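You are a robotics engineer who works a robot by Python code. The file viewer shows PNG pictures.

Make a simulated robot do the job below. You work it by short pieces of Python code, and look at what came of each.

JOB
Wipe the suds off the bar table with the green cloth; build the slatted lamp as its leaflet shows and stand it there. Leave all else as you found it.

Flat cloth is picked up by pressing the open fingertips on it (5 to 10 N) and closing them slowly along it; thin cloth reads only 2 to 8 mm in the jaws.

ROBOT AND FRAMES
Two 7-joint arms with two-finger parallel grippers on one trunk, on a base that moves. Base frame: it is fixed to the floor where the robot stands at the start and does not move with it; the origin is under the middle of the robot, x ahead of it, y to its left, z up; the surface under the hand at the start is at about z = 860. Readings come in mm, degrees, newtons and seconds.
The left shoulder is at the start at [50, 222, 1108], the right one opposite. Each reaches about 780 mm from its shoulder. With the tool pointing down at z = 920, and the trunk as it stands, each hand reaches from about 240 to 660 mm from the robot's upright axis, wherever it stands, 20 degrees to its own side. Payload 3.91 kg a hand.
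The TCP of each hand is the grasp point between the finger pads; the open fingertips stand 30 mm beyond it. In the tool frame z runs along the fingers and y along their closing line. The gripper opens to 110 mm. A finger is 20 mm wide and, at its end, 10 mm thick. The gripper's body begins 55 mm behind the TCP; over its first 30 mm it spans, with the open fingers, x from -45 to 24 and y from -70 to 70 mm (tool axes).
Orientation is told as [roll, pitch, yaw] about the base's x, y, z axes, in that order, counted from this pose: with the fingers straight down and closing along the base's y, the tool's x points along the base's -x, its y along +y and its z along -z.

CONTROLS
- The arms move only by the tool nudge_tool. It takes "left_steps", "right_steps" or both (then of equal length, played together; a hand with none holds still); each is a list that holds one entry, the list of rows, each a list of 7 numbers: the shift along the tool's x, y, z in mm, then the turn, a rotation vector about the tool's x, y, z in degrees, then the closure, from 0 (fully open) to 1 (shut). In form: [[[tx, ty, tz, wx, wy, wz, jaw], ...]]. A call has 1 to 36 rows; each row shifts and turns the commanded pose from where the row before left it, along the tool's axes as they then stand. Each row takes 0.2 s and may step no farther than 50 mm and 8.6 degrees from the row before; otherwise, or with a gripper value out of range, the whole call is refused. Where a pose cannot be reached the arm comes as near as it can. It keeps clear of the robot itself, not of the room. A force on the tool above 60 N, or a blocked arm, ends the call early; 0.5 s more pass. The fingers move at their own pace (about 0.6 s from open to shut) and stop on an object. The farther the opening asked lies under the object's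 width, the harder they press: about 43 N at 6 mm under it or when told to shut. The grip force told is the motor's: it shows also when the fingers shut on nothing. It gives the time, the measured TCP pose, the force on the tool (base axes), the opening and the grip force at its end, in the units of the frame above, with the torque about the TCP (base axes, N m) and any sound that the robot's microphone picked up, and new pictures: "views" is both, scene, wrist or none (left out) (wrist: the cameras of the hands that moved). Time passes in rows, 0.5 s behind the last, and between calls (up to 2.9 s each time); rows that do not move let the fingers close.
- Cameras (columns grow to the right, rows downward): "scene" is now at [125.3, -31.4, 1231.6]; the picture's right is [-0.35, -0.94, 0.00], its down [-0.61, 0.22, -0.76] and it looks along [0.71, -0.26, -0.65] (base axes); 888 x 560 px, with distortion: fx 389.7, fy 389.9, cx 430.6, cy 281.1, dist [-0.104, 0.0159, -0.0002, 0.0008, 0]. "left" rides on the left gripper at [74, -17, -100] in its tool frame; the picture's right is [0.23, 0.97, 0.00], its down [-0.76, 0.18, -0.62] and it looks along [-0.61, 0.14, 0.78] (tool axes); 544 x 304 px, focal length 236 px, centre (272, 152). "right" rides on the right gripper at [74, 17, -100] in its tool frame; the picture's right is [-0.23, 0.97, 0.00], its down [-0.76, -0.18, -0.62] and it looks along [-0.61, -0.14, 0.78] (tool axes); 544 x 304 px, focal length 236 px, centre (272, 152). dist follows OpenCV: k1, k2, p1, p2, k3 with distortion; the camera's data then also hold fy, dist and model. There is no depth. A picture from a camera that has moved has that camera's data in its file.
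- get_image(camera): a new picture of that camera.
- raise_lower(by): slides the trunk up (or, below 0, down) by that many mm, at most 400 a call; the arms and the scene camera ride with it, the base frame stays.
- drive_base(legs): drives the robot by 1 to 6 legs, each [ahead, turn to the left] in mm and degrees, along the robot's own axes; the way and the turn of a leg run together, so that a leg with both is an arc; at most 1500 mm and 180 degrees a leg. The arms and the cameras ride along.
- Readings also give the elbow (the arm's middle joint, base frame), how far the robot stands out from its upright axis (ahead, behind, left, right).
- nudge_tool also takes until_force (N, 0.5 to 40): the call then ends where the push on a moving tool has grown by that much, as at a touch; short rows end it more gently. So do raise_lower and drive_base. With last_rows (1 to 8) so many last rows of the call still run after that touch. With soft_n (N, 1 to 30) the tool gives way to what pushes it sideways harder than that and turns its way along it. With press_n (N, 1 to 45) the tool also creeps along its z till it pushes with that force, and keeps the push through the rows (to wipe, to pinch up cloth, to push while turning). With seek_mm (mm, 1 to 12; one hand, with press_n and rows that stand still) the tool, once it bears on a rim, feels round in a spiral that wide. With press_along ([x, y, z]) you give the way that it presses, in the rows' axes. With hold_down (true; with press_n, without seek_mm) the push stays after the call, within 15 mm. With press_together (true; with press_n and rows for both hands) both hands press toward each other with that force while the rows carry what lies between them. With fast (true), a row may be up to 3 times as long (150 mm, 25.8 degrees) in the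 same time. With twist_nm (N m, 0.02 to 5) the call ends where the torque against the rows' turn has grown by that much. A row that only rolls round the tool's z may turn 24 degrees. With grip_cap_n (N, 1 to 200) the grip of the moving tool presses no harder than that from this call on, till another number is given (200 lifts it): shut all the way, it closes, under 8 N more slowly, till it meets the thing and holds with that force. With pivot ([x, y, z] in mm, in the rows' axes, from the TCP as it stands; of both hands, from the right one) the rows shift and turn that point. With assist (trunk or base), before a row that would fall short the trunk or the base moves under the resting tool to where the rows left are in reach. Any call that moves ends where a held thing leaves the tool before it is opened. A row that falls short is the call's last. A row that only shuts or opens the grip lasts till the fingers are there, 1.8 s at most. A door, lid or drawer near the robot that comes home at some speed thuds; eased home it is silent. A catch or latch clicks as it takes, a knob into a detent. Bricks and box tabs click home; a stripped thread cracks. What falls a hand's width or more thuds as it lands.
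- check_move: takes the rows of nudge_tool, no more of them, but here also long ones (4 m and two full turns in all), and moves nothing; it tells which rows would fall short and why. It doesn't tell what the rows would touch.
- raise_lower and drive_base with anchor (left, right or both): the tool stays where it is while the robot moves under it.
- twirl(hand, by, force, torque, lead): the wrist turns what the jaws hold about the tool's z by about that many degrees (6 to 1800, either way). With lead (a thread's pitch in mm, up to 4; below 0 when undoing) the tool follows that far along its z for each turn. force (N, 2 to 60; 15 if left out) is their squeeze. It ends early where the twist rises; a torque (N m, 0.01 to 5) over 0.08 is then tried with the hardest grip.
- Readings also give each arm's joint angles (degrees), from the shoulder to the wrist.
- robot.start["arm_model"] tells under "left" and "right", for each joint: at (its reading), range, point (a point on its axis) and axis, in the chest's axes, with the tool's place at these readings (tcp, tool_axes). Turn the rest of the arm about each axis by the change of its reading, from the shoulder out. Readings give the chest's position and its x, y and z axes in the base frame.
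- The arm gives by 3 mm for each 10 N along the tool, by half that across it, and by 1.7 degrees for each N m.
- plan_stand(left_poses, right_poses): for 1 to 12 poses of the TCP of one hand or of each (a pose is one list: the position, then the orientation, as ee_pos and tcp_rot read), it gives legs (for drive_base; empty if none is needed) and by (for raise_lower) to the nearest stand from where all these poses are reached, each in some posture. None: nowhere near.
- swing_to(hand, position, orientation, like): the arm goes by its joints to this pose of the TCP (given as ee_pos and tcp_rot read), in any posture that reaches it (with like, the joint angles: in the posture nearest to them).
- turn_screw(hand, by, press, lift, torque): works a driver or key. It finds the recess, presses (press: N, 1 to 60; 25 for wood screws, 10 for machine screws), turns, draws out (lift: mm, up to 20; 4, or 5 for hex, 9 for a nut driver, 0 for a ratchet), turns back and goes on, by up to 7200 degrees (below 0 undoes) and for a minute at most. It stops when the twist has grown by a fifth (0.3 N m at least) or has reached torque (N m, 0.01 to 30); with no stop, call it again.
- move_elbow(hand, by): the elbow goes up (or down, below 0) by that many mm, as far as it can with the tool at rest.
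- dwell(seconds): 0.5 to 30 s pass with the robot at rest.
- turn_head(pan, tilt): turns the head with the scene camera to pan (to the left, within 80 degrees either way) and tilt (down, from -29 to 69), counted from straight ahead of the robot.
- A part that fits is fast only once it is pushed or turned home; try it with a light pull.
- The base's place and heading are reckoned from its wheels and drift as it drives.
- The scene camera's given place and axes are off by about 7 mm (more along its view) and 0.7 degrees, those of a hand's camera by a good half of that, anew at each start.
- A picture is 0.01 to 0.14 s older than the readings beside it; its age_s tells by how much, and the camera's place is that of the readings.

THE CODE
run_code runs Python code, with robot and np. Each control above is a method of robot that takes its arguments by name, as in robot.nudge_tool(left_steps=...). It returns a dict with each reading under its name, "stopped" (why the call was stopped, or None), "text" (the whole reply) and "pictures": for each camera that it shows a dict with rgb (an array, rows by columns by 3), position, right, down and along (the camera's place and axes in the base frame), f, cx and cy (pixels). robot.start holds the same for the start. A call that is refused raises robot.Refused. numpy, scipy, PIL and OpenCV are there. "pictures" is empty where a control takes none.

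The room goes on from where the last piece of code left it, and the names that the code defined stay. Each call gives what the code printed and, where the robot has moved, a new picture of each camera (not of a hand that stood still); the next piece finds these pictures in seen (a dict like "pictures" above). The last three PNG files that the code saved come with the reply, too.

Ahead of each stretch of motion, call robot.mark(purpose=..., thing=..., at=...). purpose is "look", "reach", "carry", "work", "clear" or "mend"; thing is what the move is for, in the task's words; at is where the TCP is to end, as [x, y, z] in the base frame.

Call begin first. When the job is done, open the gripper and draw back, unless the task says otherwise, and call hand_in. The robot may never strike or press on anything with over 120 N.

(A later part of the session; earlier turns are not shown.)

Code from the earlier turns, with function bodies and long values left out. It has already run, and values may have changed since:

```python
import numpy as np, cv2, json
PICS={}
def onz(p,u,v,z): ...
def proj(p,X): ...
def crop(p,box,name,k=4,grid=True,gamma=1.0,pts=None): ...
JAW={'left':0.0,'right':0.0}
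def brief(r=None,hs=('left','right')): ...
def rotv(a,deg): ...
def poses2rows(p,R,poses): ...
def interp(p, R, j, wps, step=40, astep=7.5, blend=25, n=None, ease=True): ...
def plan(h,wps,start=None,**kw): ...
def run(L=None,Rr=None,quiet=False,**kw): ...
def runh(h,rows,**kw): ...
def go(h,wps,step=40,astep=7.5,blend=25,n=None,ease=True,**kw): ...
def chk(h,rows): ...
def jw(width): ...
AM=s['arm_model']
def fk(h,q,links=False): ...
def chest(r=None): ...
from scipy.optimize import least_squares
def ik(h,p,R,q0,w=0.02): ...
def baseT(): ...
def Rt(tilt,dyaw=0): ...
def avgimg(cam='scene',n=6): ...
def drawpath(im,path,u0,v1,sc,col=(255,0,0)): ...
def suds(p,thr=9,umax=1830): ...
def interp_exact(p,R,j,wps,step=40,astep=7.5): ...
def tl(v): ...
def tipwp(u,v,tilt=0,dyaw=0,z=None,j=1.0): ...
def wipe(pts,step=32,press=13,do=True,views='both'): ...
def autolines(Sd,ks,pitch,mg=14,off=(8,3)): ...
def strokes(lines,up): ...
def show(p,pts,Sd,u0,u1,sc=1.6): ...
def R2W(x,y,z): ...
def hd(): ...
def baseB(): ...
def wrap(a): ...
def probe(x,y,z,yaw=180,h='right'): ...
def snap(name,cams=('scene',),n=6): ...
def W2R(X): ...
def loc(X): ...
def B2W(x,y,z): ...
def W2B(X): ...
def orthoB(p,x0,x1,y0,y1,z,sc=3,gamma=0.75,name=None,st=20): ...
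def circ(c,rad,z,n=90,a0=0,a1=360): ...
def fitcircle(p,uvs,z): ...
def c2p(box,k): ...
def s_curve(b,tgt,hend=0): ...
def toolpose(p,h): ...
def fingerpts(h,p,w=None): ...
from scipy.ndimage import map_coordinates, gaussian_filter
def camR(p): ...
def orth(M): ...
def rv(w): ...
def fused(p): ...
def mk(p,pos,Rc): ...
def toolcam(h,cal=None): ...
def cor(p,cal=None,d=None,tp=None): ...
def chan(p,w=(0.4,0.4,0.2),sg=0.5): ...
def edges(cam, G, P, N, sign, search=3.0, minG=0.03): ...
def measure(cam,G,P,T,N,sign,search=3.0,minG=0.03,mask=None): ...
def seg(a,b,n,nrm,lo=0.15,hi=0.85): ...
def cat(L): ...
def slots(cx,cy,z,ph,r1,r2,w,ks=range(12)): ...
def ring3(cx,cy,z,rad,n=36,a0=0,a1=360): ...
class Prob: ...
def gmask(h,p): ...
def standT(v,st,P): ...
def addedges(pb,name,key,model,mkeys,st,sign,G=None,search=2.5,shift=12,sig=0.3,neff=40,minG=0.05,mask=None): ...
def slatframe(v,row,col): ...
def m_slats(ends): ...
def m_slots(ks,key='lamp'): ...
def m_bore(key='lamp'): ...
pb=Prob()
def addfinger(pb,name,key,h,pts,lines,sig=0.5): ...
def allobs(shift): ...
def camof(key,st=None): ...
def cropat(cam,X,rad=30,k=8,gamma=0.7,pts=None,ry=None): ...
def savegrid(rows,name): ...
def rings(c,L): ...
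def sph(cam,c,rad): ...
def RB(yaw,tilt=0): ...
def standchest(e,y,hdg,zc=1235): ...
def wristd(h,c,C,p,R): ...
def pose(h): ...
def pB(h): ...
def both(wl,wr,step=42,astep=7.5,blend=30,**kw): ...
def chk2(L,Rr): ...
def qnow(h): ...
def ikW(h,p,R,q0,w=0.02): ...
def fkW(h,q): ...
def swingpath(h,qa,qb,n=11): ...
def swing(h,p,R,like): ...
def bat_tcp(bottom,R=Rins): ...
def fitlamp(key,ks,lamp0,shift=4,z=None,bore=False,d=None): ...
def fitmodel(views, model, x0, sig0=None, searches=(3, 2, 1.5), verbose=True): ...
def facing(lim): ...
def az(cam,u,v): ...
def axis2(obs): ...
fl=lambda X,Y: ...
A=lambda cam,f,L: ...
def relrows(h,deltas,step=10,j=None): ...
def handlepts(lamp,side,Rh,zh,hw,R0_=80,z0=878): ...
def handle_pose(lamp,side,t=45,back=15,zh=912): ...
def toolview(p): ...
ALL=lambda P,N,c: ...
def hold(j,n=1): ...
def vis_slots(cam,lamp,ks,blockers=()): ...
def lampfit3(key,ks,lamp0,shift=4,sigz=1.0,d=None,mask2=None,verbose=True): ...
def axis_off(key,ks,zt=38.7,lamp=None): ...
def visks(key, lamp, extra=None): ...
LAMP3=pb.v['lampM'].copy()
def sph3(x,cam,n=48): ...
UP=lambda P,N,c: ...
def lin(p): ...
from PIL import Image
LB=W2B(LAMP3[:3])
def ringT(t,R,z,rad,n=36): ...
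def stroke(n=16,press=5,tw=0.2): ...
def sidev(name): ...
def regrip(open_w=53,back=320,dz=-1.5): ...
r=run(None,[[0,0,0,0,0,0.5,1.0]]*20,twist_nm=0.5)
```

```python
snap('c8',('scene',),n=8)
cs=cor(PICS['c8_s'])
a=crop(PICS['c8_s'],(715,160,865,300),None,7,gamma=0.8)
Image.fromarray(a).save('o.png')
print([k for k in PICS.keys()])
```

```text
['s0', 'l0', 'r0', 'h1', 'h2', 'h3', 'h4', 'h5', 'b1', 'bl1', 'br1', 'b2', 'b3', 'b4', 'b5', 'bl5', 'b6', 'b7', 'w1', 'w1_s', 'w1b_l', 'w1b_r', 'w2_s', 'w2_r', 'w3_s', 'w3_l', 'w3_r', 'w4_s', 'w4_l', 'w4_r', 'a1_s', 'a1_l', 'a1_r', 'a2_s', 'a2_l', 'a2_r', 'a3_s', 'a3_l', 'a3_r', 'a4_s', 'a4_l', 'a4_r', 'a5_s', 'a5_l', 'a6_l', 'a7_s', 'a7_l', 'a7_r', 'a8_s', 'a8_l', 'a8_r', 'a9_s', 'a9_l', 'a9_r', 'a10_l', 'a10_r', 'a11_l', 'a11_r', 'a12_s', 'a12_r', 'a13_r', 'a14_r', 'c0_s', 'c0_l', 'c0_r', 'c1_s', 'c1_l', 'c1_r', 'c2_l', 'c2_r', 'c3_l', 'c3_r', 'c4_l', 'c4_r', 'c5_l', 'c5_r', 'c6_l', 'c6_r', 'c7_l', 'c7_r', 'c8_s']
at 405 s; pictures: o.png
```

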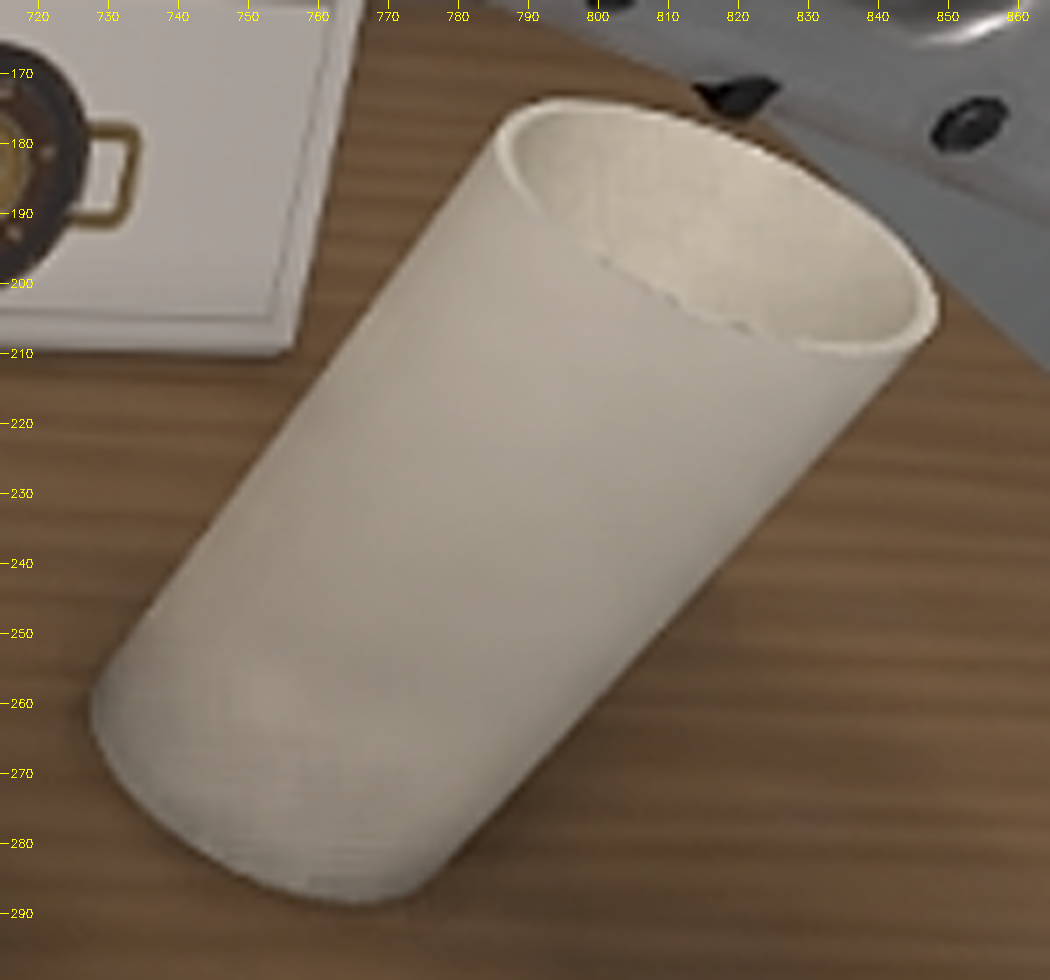

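```python
def cylsil(x,cam,zb=861.0,n=24):
    cx,cy,rad,zt=x[:4]; d=np.array([cx,cy,0])-cam['position']*[1,1,0]; D=np.linalg.norm(d); az0=np.degrees(np.arctan2(d[1],d[0])); h=np.degrees(np.arccos(rad/D))
    L=[]
    for sg in (-1,1):
        a=np.radians(az0+180+sg*h); N=np.array([np.cos(a),np.sin(a),0]); p=np.array([cx,cy,0])+rad*N
        L.append(seg(p+[0,0,zb],p+[0,0,zt],n,N,0.05,0.95))
    L.append(ring3(cx,cy,zb,rad,n,az0+180-h+5,az0+180+h-5))
    L.append(ring3(cx,cy,zt,rad,n,az0-(180-h)+5,az0+(180-h)-5))
    return cat(L)
def bluech(p): 
    g=p['rgb'].astype(np.float32); return gaussian_filter(g[...,2]/100,0.5)
pt=onz(cs,755,268,861); print(W2B(pt))
views=[(cor(PICS[k]),bluech(PICS[k]),lambda P,N,cam:np.ones(len(P),bool),-1,0.04) for k in ('c8_s',)]
x,M=fitmodel(views,cylsil,[pt[0],pt[1],42.5,1025],searches=(8,4,2,1.5)); print(W2B([x[0],x[1],x[3]]),x[2])
TUBE=x.copy()
for k in ('c1_s','a12_s','a7_s'):
    views=[(cor(PICS[k]),bluech(PICS[k]),lambda P,N,cam:np.ones(len(P),bool),-1,0.04)]
    y,M=fitmodel(views,cylsil,TUBE,searches=(3,2,1.5)); print(k,W2B([y[0],y[1],y[3]]),y[2])
a=crop(PICS['c8_s'],(715,160,865,300),None,6,gamma=0.8,pts=proj(cs,np.vstack([cylsil(x,cs)[0],ring3(x[0],x[1],x[3],x[2]-2.5)[0]])))
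Image.fromarray(a).save('o.png')
# leaflet
crop(PICS['w3_s'],(0,0,888,560),'o2',2,grid=False);
```

```text
[ 261.1 -327.   861. ]
  n [96] med 0.05
[ 258.1 -320.7 1019.5] 41.62146859103362
  n [96] med 0.06
c1_s [ 258.  -320.7 1019.5] 41.62410945403141
  n [20] med 0.03
a12_s [ 257.7 -321.  1020.1] 41.872687034704754
  n [43] med 0.05
a7_s [ 258.1 -320.6 1019.5] 41.67560059500512
at 405 s; pictures: o.png, o2.png
```

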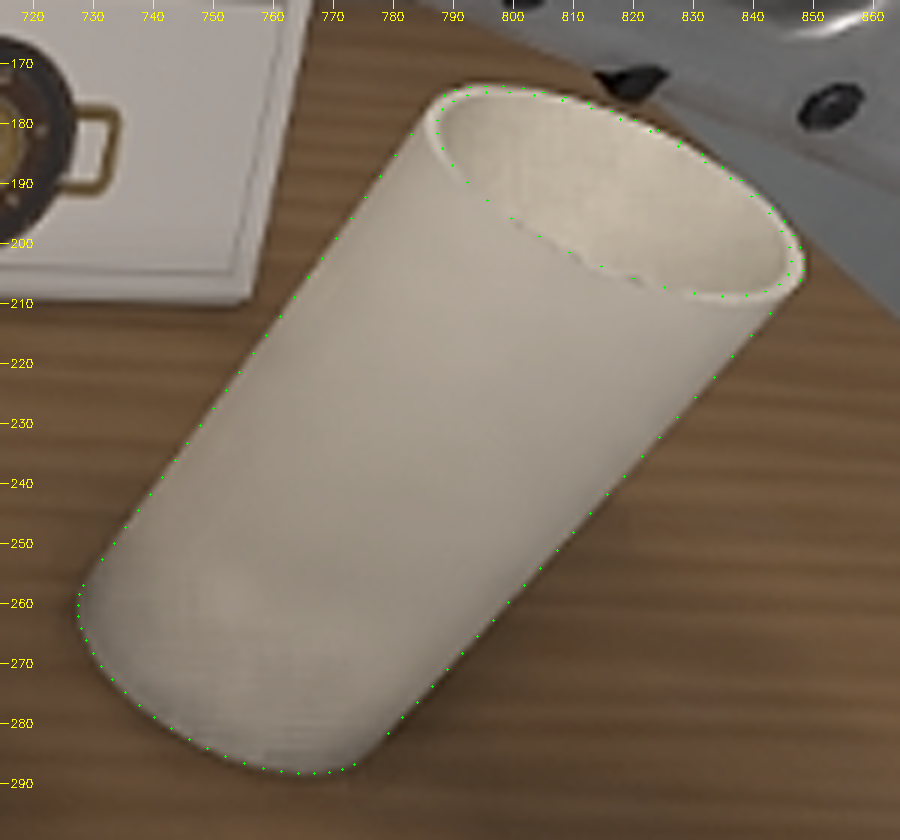

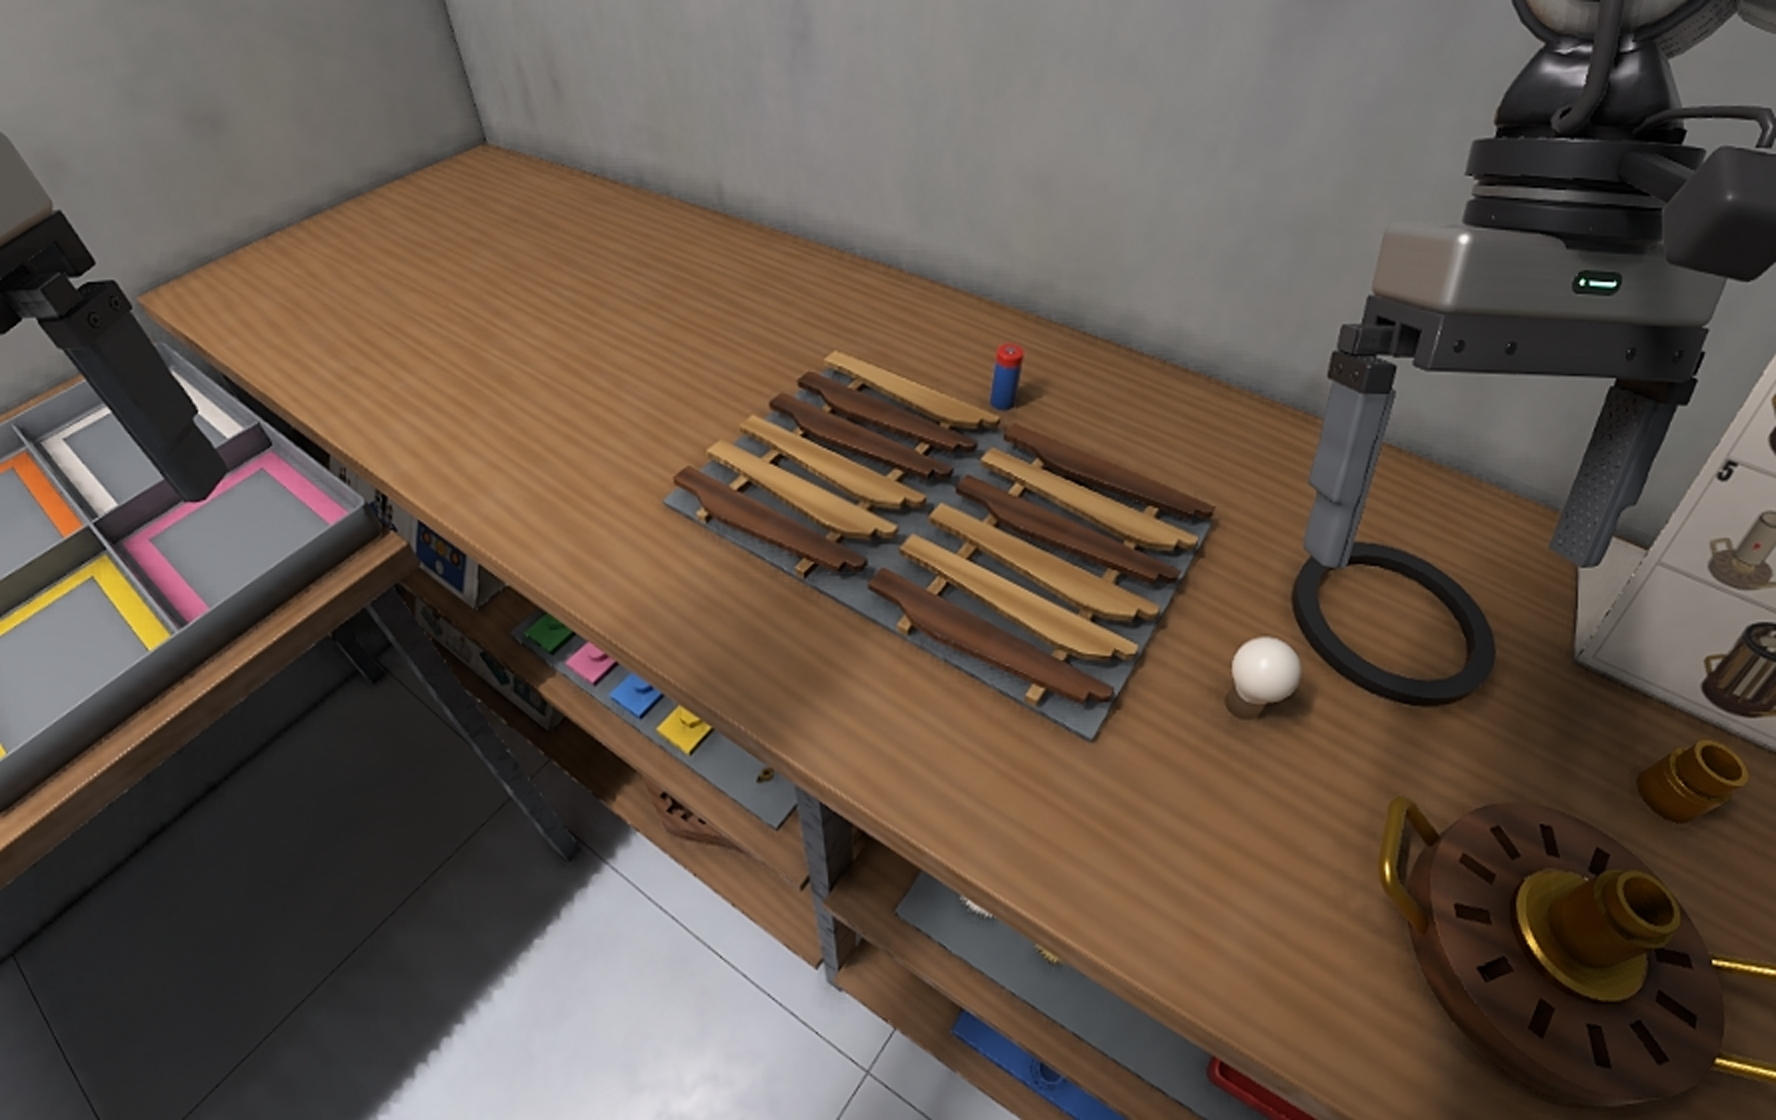

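```python
TB=np.array([260.0,-323.0]); TT=37
def tubepose(c,hdg,z,back=0):
    R=RB(180+hdg,-TT); return B2W(c[0],c[1],z)-(8+back)*R[:,2],R
pp,Rp=tubepose(TB,-30,1000,70); pg,Rg=tubepose(TB,-30,1000)
print(W2B(pp),W2B(pg),Rg[:,2])
p0,R0_=pose('right'); jo=jw(70)
q=qnow('right')
for nm,(p,R) in dict(pre=(pp,Rp),g=(pg,Rg),up=tubepose(TB,-30,1060),hi=tubepose([140,0],10,1205),over=tubepose(LB,30,1205),down=tubepose(LB,30,1034)).items():
    q,e=ikW('right',p,R,q); c,C=chest(); print(nm,q.round(0),round(e,1),round(wristd('right',c,C,p,R)),W2B(fkW('right',q)[2][3]).round(0))
print(AM['right']['range'])
wps=[(p0+[0,0,4],None,jo,4),(p0+[0,0,55],RB(-80),0.1,30),(B2W(150,-100,1110),RB(-150,-18),0),(pp,Rp,0)]
Rr=plan('right',wps,step=42,astep=7.8,blend=25); print(len(Rr),chk('right',Rr))
```

```text
[ 219.3 -299.5 1062.3] [ 255.8 -320.6 1006.4] [ 0.4 -0.5 -0.8]
pre [  81.   81.  -74.   96. -118.   71.   48.] 0.0 421 [-161. -297. 1181.]
g [  76.   74.  -77.   84. -119.   61.   46.] 0.0 463 [-131. -288. 1166.]
up [  82.   74.  -74.   84. -117.   70.   42.] 0.0 463 [-128. -288. 1178.]
hi [103.  61. -65. 125. -93.  95.  53.] 0.0 306 [ -74. -259. 1231.]
over [103.  51. -62. 128. -88.  90.  49.] 0.0 293 [ -36. -229. 1241.]
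down [  80.   59.  -78.  141. -120.   74.   54.] 0.0 234 [ -58. -251. 1160.]
[[-66.0, 170.0], [-23.0, 147.0], [-147.0, 147.0], [2.0, 144.0], [-164.0, 164.0], [-115.0, 115.0], [-172.0, 172.0]]
21 every row is in reach
at 405 s; pictures: scene
```

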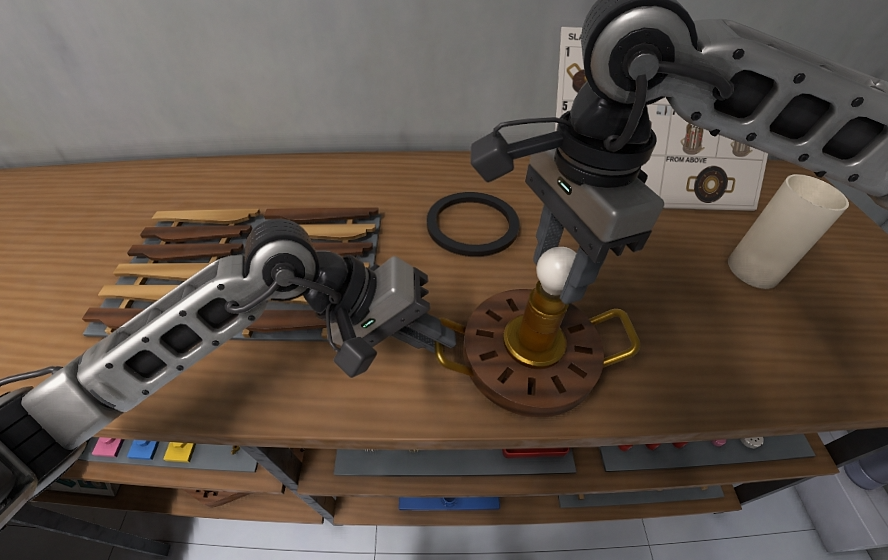

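```python
q=qnow('right')
for nm,(p,R) in dict(pre=(pp,Rp),g=(pg,Rg),hi=tubepose([140,0],40,1205),over=tubepose(LB,65,1205),down=tubepose(LB,65,1034)).items():
    q,e=ikW('right',p,R,q); c,C=chest(); print(nm,q.round(0),round(e,1),round(wristd('right',c,C,p,R)),W2B(fkW('right',q)[2][3]).round(0))
robot.mark(purpose='clear',thing='bulb',at=[float(x) for x in p0+[0,0,55]])
JAW['right']=jw(58)
wps=[(p0+[0,0,55],RB(-80),0.25,25),(B2W(150,-100,1110),RB(-150,-18),0),(pp,Rp,0)]
Rr=hold(jw(58),1)+plan('right',wps,step=42,astep=7.8,blend=25); print(len(Rr))
robot.mark(purpose='reach',thing='tube (lamp shade)',at=[float(x) for x in pg])
r=run(None,Rr); print(pB('right')); snap('d1',('scene','right'),n=6)
cr=cor(PICS['d1_r']); crop(PICS['d1_r'],(100,0,444,220),'o',3,pts=proj(cr,np.vstack([ring3(*TUBE[:2],z,TUBE[2])[0] for z in (861,TUBE[3])])));
```

```text
pre [  81.   81.  -74.   96. -118.   71.   48.] 0.0 421 [-161. -297. 1181.]
g [  76.   74.  -77.   84. -119.   61.   46.] 0.0 463 [-131. -288. 1166.]
hi [ 96.  67. -59. 118. -79.  85.  15.] 0.0 335 [ -98. -274. 1211.]
over [ 95.  55. -58. 118. -71.  83.   4.] 0.0 334 [ -47. -243. 1213.]
down [ 73.  64. -70. 130. -92.  61.  -1.] 0.0 284 [ -86. -267. 1151.]
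22
t 410.0 stopped None base [241.8, 94.3, -19.6] chest z 1189.9
  right [533.4, -554.2, 1061.1] [0.1, 37.0, 130.0] F [0.1, 0.4, 0.0] M [0.0, -0.02, 0.01] w 109.1 0.0 q [78.4, 81.9, -72.8, 97.7, -118.2, 70.5, 49.5] el [178.0, -427.4, 1183.1]
  >> right joints allow a turn about the tool's z of: [120.0, -220.0]
  >> stops so far: 2
([211.9, -301.8, 1060.5], [0.07, 36.95, 149.13])
at 410 s; pictures: scene, right, o.png
```

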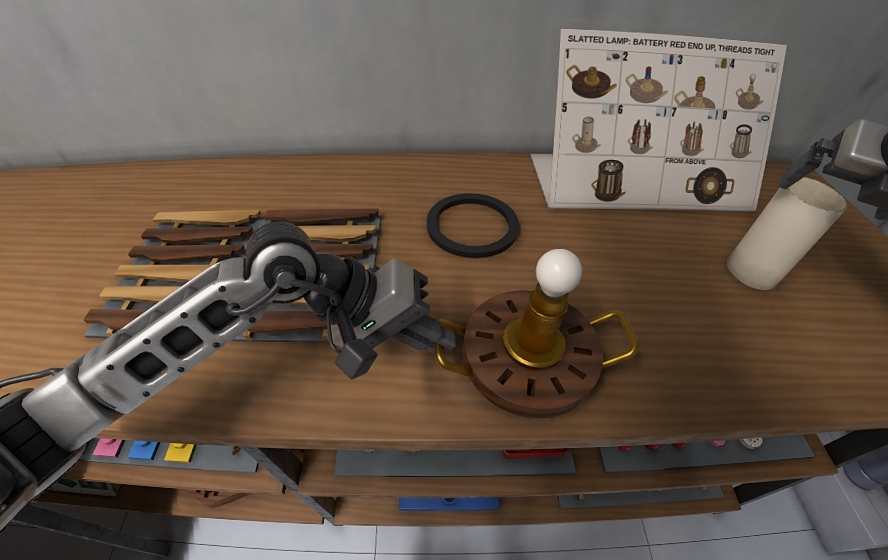

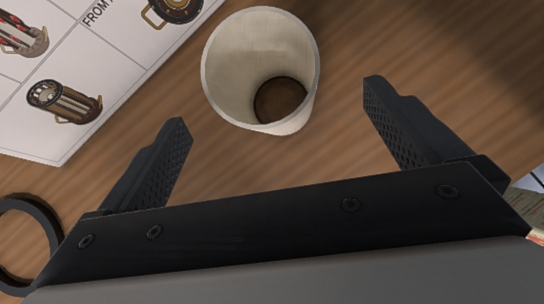

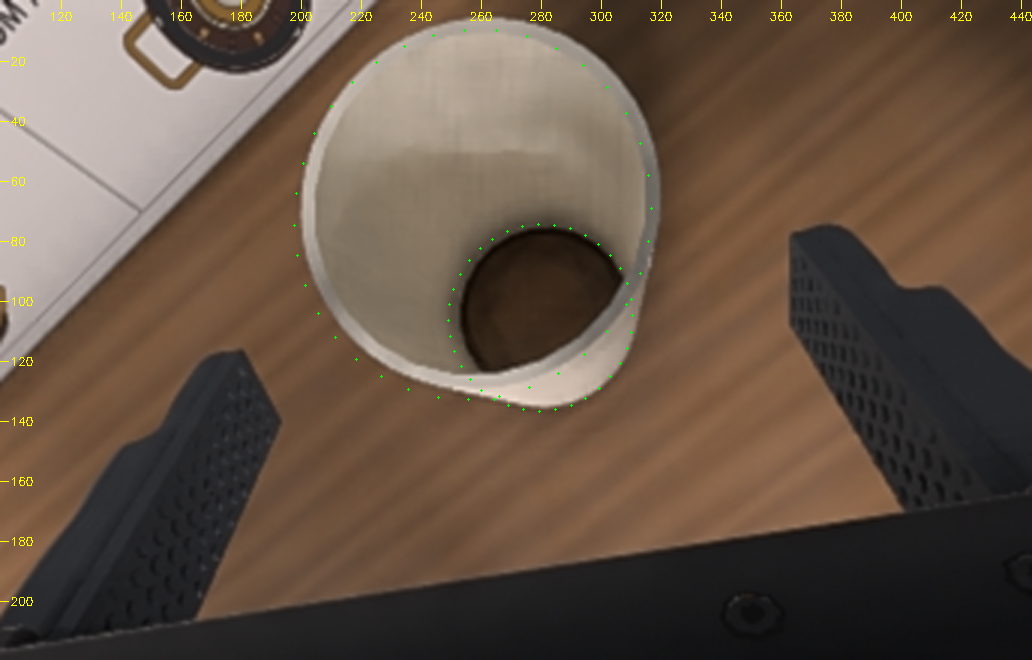

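```python
def tubetop(x,cam): return ring3(x[0],x[1],x[3],x[2],48)
def tubem(x,cam):
    P,T,N=ring3(x[0],x[1],861,x[2]-2.5,36); return cat([tubetop(x,cam),(P,T,-N)])
G=bluech(PICS['d1_r'])
def sel(P,N,cam):
    q=proj(cam,P); top=P[:,2]>900
    return np.where(top,~((q[:,0]>255)&(q[:,1]>75)),(q[:,1]<108)&(q[:,0]<300))
x,M=fitmodel([(cr,G,sel,-1,0.03)],tubem,TUBE,searches=(6,3,1.5)); print(W2B([x[0],x[1],x[3]]),x[2])
TUBE2=x.copy()
crop(PICS['d1_r'],(180,0,344,150),'o',6,pts=proj(cr,tubem(x,cr)[0]));
crop(PICS['d1_s'],(550,25,790,215),'o2',6,grid=False);
```

```text
n [51] med 0.06
[ 257.5 -323.5 1022.1] 41.03861577707283
at 410 s; pictures: o.png, o2.png
```

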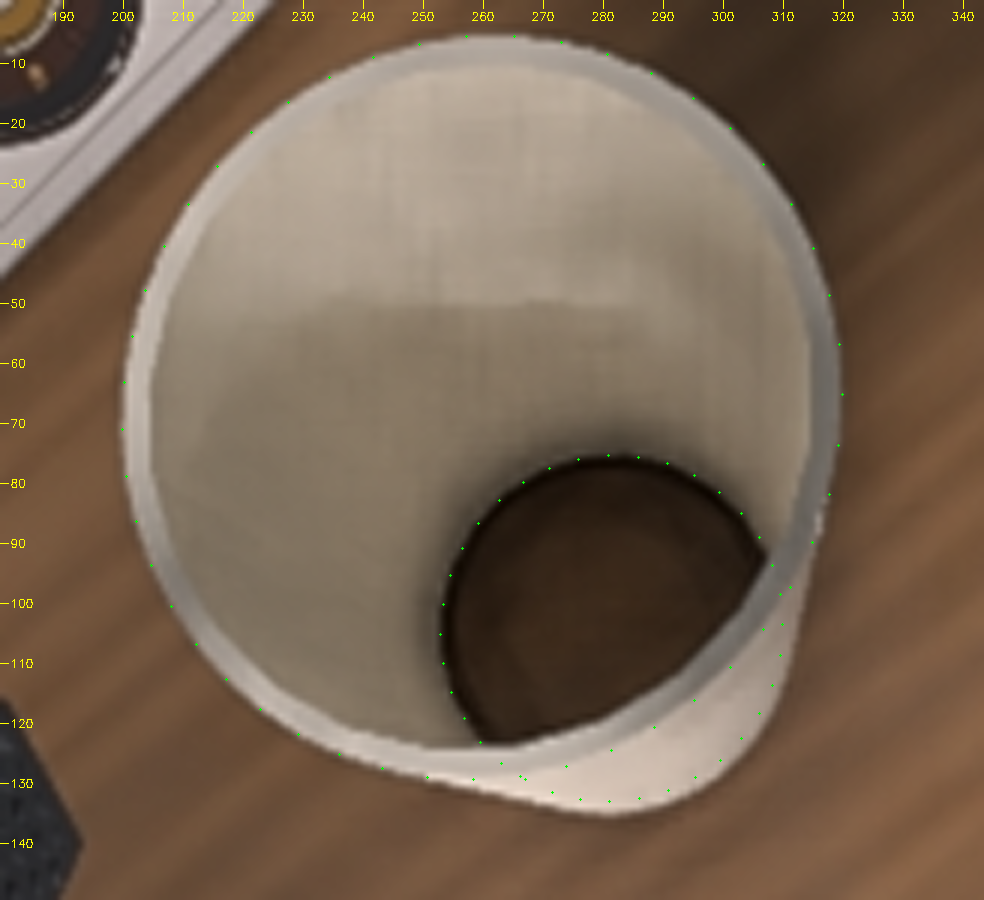

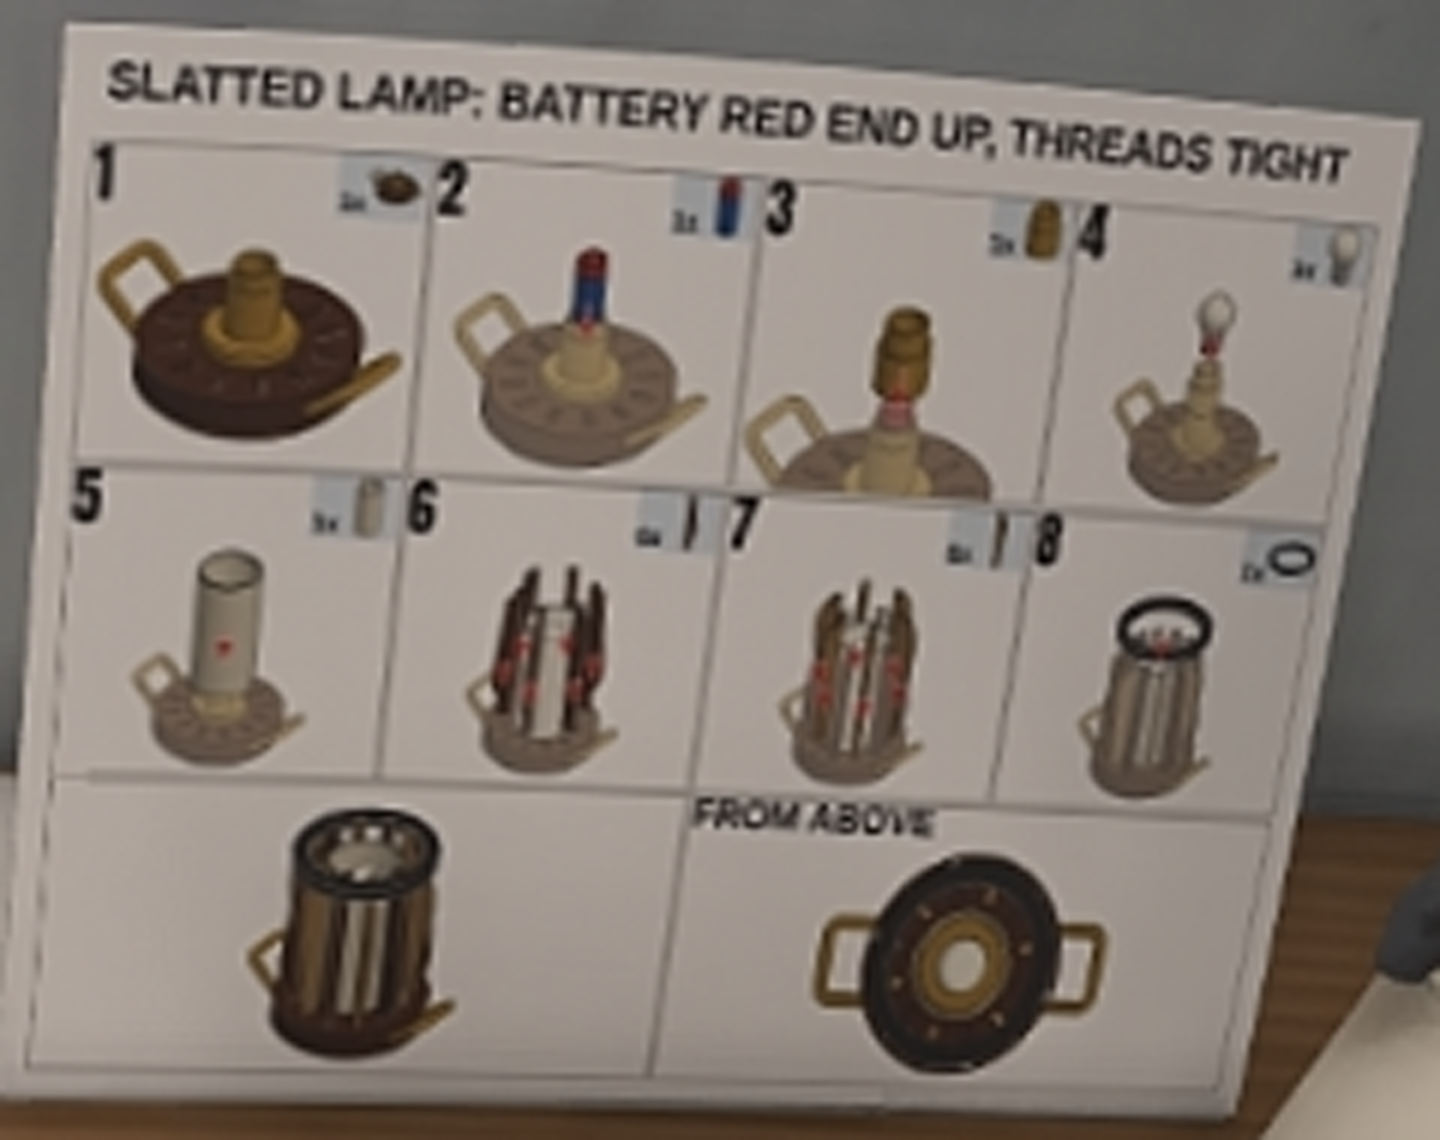

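```python
TB=np.array([257.8,-323.8]); pg,Rg=tubepose(TB,-30,1000)
robot.mark(purpose='reach',thing='tube (lamp shade)',at=[float(x) for x in pg])
Rr=plan('right',[(pg-25*Rg[:,2],Rg,0),(pg,Rg,jw(98))],step=18,blend=10)+hold(1.0,1)
r=run(None,Rr); print(pB('right')); snap('d2',('scene','right'),n=6)
```

```text
t 412.5 stopped None base [241.8, 94.3, -19.6] chest z 1180.7
  right [566.8, -584.9, 1007.9] [-0.2, 36.8, 130.6] F [-0.2, 0.0, 0.1] M [0.03, -0.01, 0.01] w 83.6 17.3 q [74.8, 74.5, -75.0, 84.2, -119.3, 62.1, 45.5] el [212.6, -428.9, 1162.7]
  >> right joints allow a turn about the tool's z of: [130.0, -220.0]
  >> stops so far: 2
([254.0, -320.7, 1007.5], [-0.23, 36.9, 149.75])
at 413 s; pictures: scene, right
```

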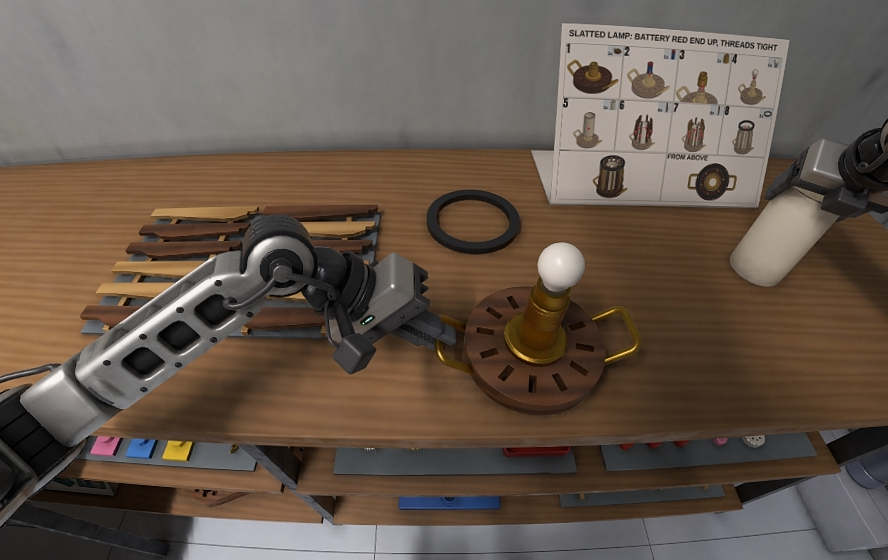

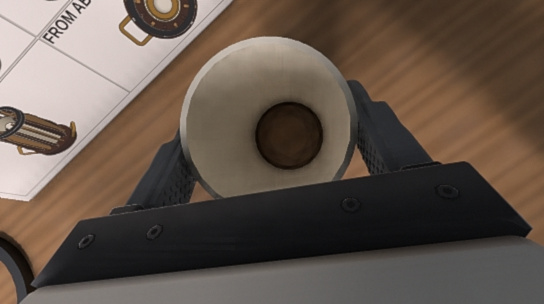

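```python
def ringN(c,ax,rad,n=48):
    ax=ax/np.linalg.norm(ax); a=np.cross(ax,[0,1.,0]); a/=np.linalg.norm(a); b=np.cross(ax,a); t=np.linspace(0,2*np.pi,n,endpoint=False)[:,None]; N=np.cos(t)*a+np.sin(t)*b
    return c+rad*N,-np.sin(t)*a+np.cos(t)*b,N
def tubefit(key,top,bot,Ro=42.0,Ri=39.0,H=160.0,searches=(4,2,1.5),botsel=None):
    p=PICS[key]; cam=cor(p); G=bluech(p); mask=gmask('right',p); x=np.r_[top,bot[:2]]
    def ends(x):
        t=x[:3]; d=x[3:5]-t[:2]; return t,np.r_[x[3:5],t[2]-np.sqrt(H*H-d@d)]
    def mod(x):
        t,b=ends(x); P,T,N=ringN(b,t-b,Ri); return cat([ringN(t,t-b,Ro),(P,T,-N)])
    for s in searches:
        P,T,N=mod(x); m,n,ok,b=measure(cam,G,P,T,N,-1,s,0.05,mask)
        if botsel is not None: ok[48:]&=botsel(m[48:])
        so=least_squares(lambda y:((proj(cam,mod(y)[0][ok])-m[ok])*n[ok]).sum(1),x,loss='soft_l1',f_scale=0.3); x=so.x
    t,b=ends(x); print(key,'top',W2B(t).round(1),'bot',W2B(b).round(1),'n',ok[:48].sum(),ok[48:].sum(),'med',np.median(np.abs(so.fun)).round(2))
    return t,b,mod(x)[0]
tt,tb,P=tubefit('d2_r',B2W(257.8,-323.8,1021),B2W(257.8,-323.8,861))
t,R=fused(PICS['d2_r']); TTOP=R.T@(tt-t); TBOT=R.T@(tb-t); print(TTOP.round(1),TBOT.round(1))
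crop(PICS['d2_r'],(170,25,370,210),'o',5,pts=proj(cor(PICS['d2_r']),P));
```

```text
d2_r top [ 260.4 -323.9 1017.2] bot [ 259.1 -323.2  857.2] n 18 48 med 0.15
[11.5 -0.5 -3.5] [-85.8   0.1 123.6]
at 413 s; pictures: o.png
```

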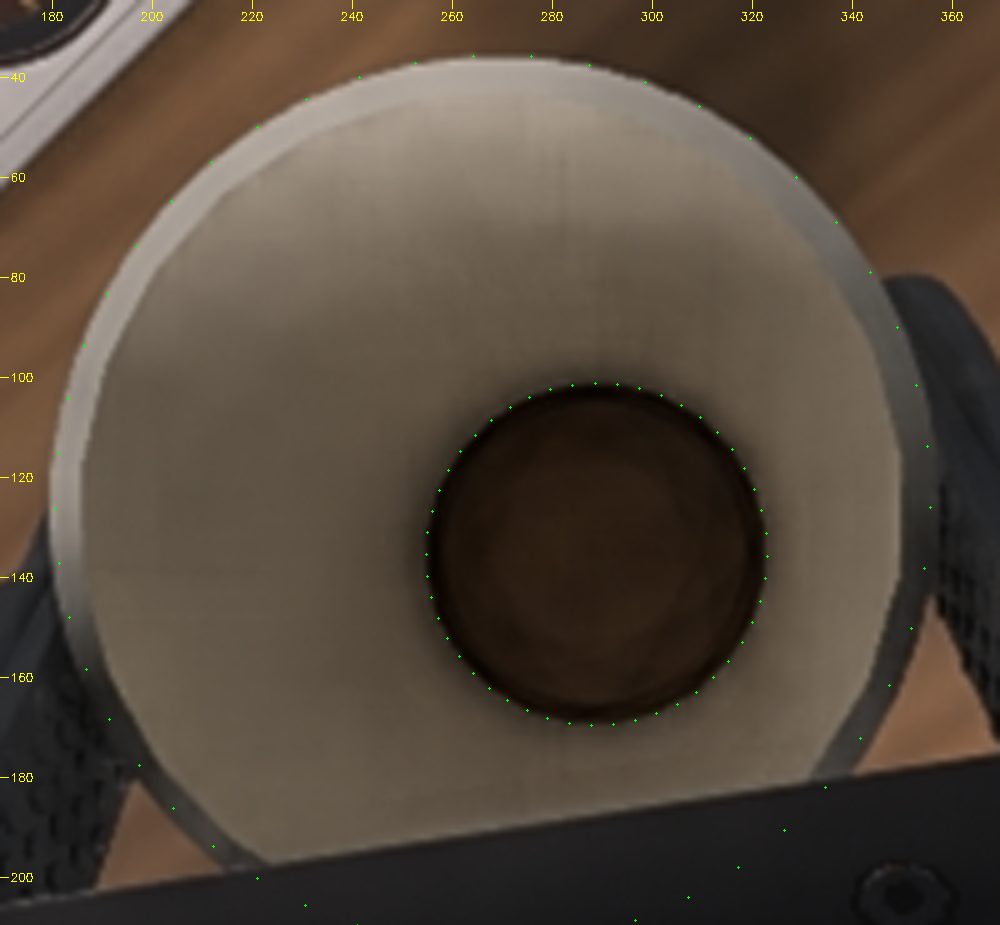

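```python
t,R=pose('right'); TBOT=R.T@(B2W(259.3,-323.3,861)-t); Rh=R.copy()
def tp(c,dh,zb):
    Q=rv([0,0,dh])@Rh; return B2W(c[0],c[1],zb)-Q@TBOT,Q,None
wps=[tp([258,-320],0,900)+(25,),tp([170,-60],62,1062),tp(LB,95,1082),tp(LB,95,1020)+(25,),tp(LB,95,922)+(30,)]
Rr=plan('right',wps,step=42,astep=7.5,blend=22); print(len(Rr)); c=chk('right',Rr); print(c)
if c.startswith('every'):
    robot.mark(purpose='carry',thing='tube (lamp shade)',at=[float(x) for x in tp(LB,95,895)[0]])
    r=run(None,Rr); print(pB('right')); snap('d3',('scene','left','right'),n=6)
    b=crop(PICS['d3_r'],(150,20,400,220),None,3,gamma=0.6); c=crop(PICS['d3_l'],(70,0,270,150),None,4,gamma=0.6); savegrid([[b,c]],'o')
```

```text
21
every row is in reach
t 417.3 stopped None base [241.8, 94.3, -19.6] chest z 1182.4
  right [558.8, -153.2, 1067.3] [0.2, 36.9, -133.9] F [-0.2, -0.2, -1.4] M [-0.02, 0.07, -0.03] w 83.6 17.7 q [76.1, 63.4, -66.1, 129.6, -87.6, 65.9, -0.1] el [268.2, -425.4, 1155.8]
  >> right joints allow a turn about the tool's z of: [170.0, -170.0]
  >> stops so far: 2
([105.0, 84.3, 1066.9], [0.21, 36.85, -114.86])
at 417 s; pictures: scene, right, o.png
```

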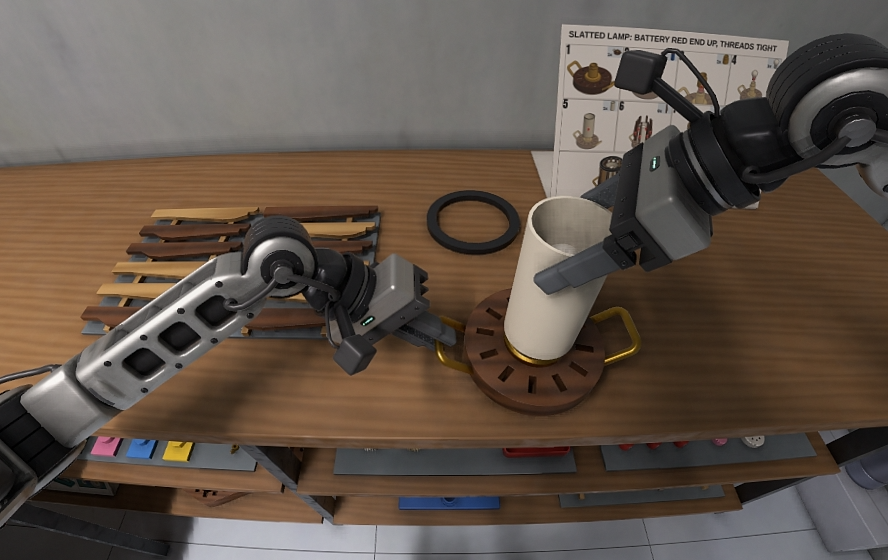

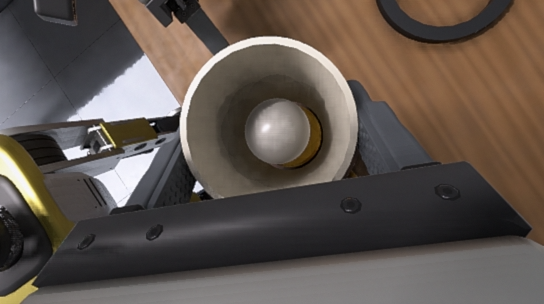

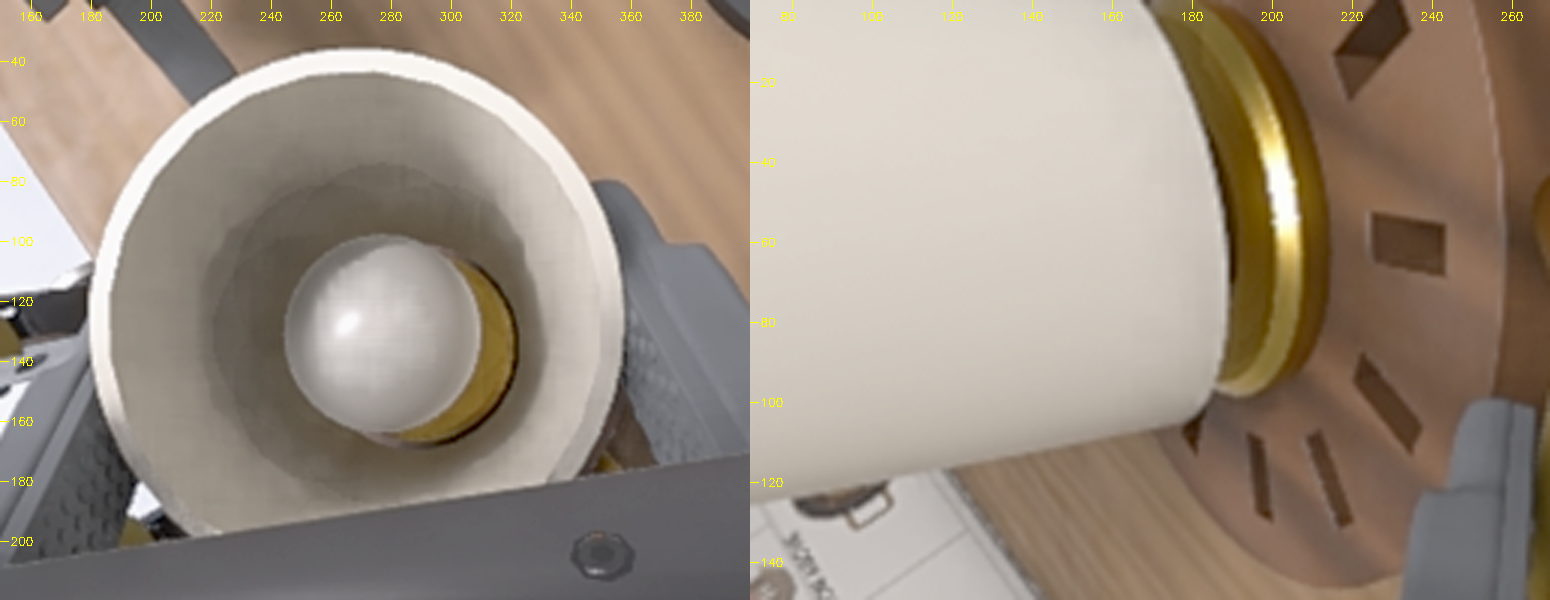

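```python
t,R=fused(PICS['d3_r']); tbw=t+R@TBOT; print('bottom by kinematics',W2B(tbw).round(1))
cr=cor(PICS['d3_r']); cl=cor(PICS['d3_l']); cs=cor(PICS['d3_s'])
# bulb in right cam
G=lin(PICS['d3_r'])
def selb(P,N,cam): return np.ones(len(P),bool)
x,M=fitmodel([(cr,G,selb,-1,0.03)],lambda x,cam:sph3([x[0],x[1],x[2],22.35],cam),[LAMP3[0],LAMP3[1],1023],searches=(4,2,1.5)); print('bulb',W2B(x).round(1))
# lamp and tube in scene / left
xs=lampfit3('d3_s',[3,4,5,6,7,8],LAMP3); xl=lampfit3('d3_l',[1,2,3,4],LAMP3)
def tubebot(x,cam):
    cx,cy,zb=x; d=np.array([cx,cy,0])-cam['position']*[1,1,0]; D=np.linalg.norm(d); az0=np.degrees(np.arctan2(d[1],d[0])); h=np.degrees(np.arccos(42/D)); L=[]
    for sg in (-1,1):
        a=np.radians(az0+180+sg*h); N=np.array([np.cos(a),np.sin(a),0]); p=np.array([cx,cy,0])+42*N
        L.append(seg(p+[0,0,zb],p+[0,0,zb+60],12,N,0.05,0.95))
    L.append(ring3(cx,cy,zb,42,30,az0+180-h+5,az0+180+h-5)); return cat(L)
ys,M=fitmodel([(cs,bluech(PICS['d3_s']),selb,-1,0.05)],tubebot,tbw,sig0=[10,10,0.5],searches=(3,2,1.5)); print('scene tube',W2B(ys).round(1),'lamp-tube',(W2B(xs[:3])-W2B(ys)).round(1))
yl,M=fitmodel([(cl,bluech(PICS['d3_l']),selb,-1,0.05)],tubebot,tbw,sig0=[10,10,0.5],searches=(4,2,1.5)); print('left tube',W2B(yl).round(1),'lamp-tube',(W2B(xl[:3])-W2B(yl)).round(1))
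print(pb.v['stem'])
a=cropat(cs,B2W(LB[0],LB[1],905),50,6,pts=np.vstack([tubebot(ys,cs)[0],ring3(xs[0],xs[1],895.2,38)[0]]))
c=crop(PICS['d3_l'],(100,0,250,150),None,4,gamma=0.6,pts=proj(cl,np.vstack([tubebot(yl,cl)[0],ring3(xl[0],xl[1],895.2,38)[0]]))); savegrid([[a,c]],'o')
```

```text
bottom by kinematics [107.9  89.2 920.3]
  n [48] med 0.08
bulb [ 107.9   90.  1026. ]
d3_s lamp [107.76, 88.71, 895.28] -1.57 med 0.09 84
d3_l lamp [107.69, 87.02, 895.23] -1.56 med 0.2 51
  n [54] med 0.1
scene tube [108.3  87.4 919.3] lamp-tube [ -0.5   1.3 -24.1]
  n [35] med 0.07
left tube [107.1  86.7 919.7] lamp-tube [  0.6   0.3 -24.5]
[60. 13.]
at 417 s; pictures: o.png
```

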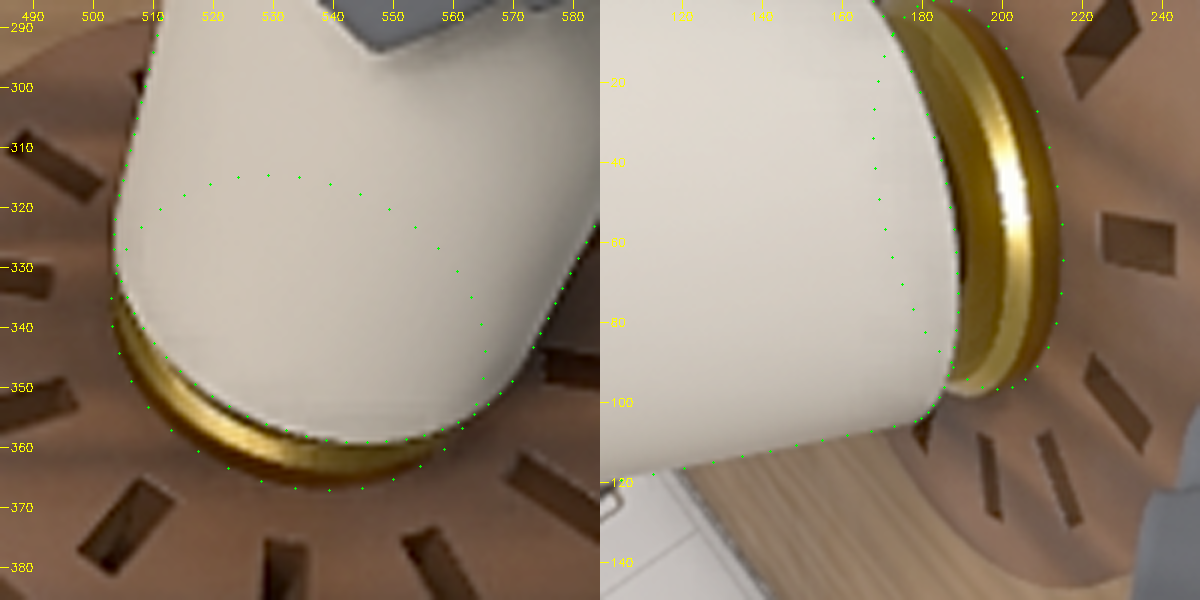

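```python
r=run(None,relrows('right',[(0.0,0.8,-5,5),(0,0,-23,5)]),until_force=7); print(pB('right'))
snap('d4',('scene','left'),n=4)
t,R=pose('right'); print('bottom',W2B(t+R@TBOT).round(1))
a=cropat(cor(PICS['d4_s']),B2W(LB[0],LB[1],905),50,6)
c=crop(PICS['d4_l'],(100,0,250,150),None,4,gamma=0.6); savegrid([[a,c]],'o')
```

```text
t 419.5 stopped stopped in row 7 (right hand): the force on the tool changed by as much as was asked; the commanded pose now lies on the row's line, as far along as the tool got base [241.8, 94.3, -19.6] chest z 1182.3
  right [558.3, -153.3, 1043.3] [0.1, 36.9, -134.2] F [-0.1, 0.2, 0.1] M [0.09, 0.01, -0.01] w 83.6 17.5 q [72.7, 63.7, -67.7, 129.9, -91.2, 63.0, -0.8] el [263.5, -424.5, 1146.6]
  >> right joints allow a turn about the tool's z of: [170.0, -170.0]
  >> stops so far: 2
  >> stopped in row 7 (right hand): the force on the tool changed by as much as was asked; the commanded pose now lies on the row's line, as far along as the tool got
([105.0, 84.4, 1042.8], [0.1, 37.0, -114.98])
bottom [107.8  89.8 896.3]
at 420 s; pictures: scene, right, o.png
```

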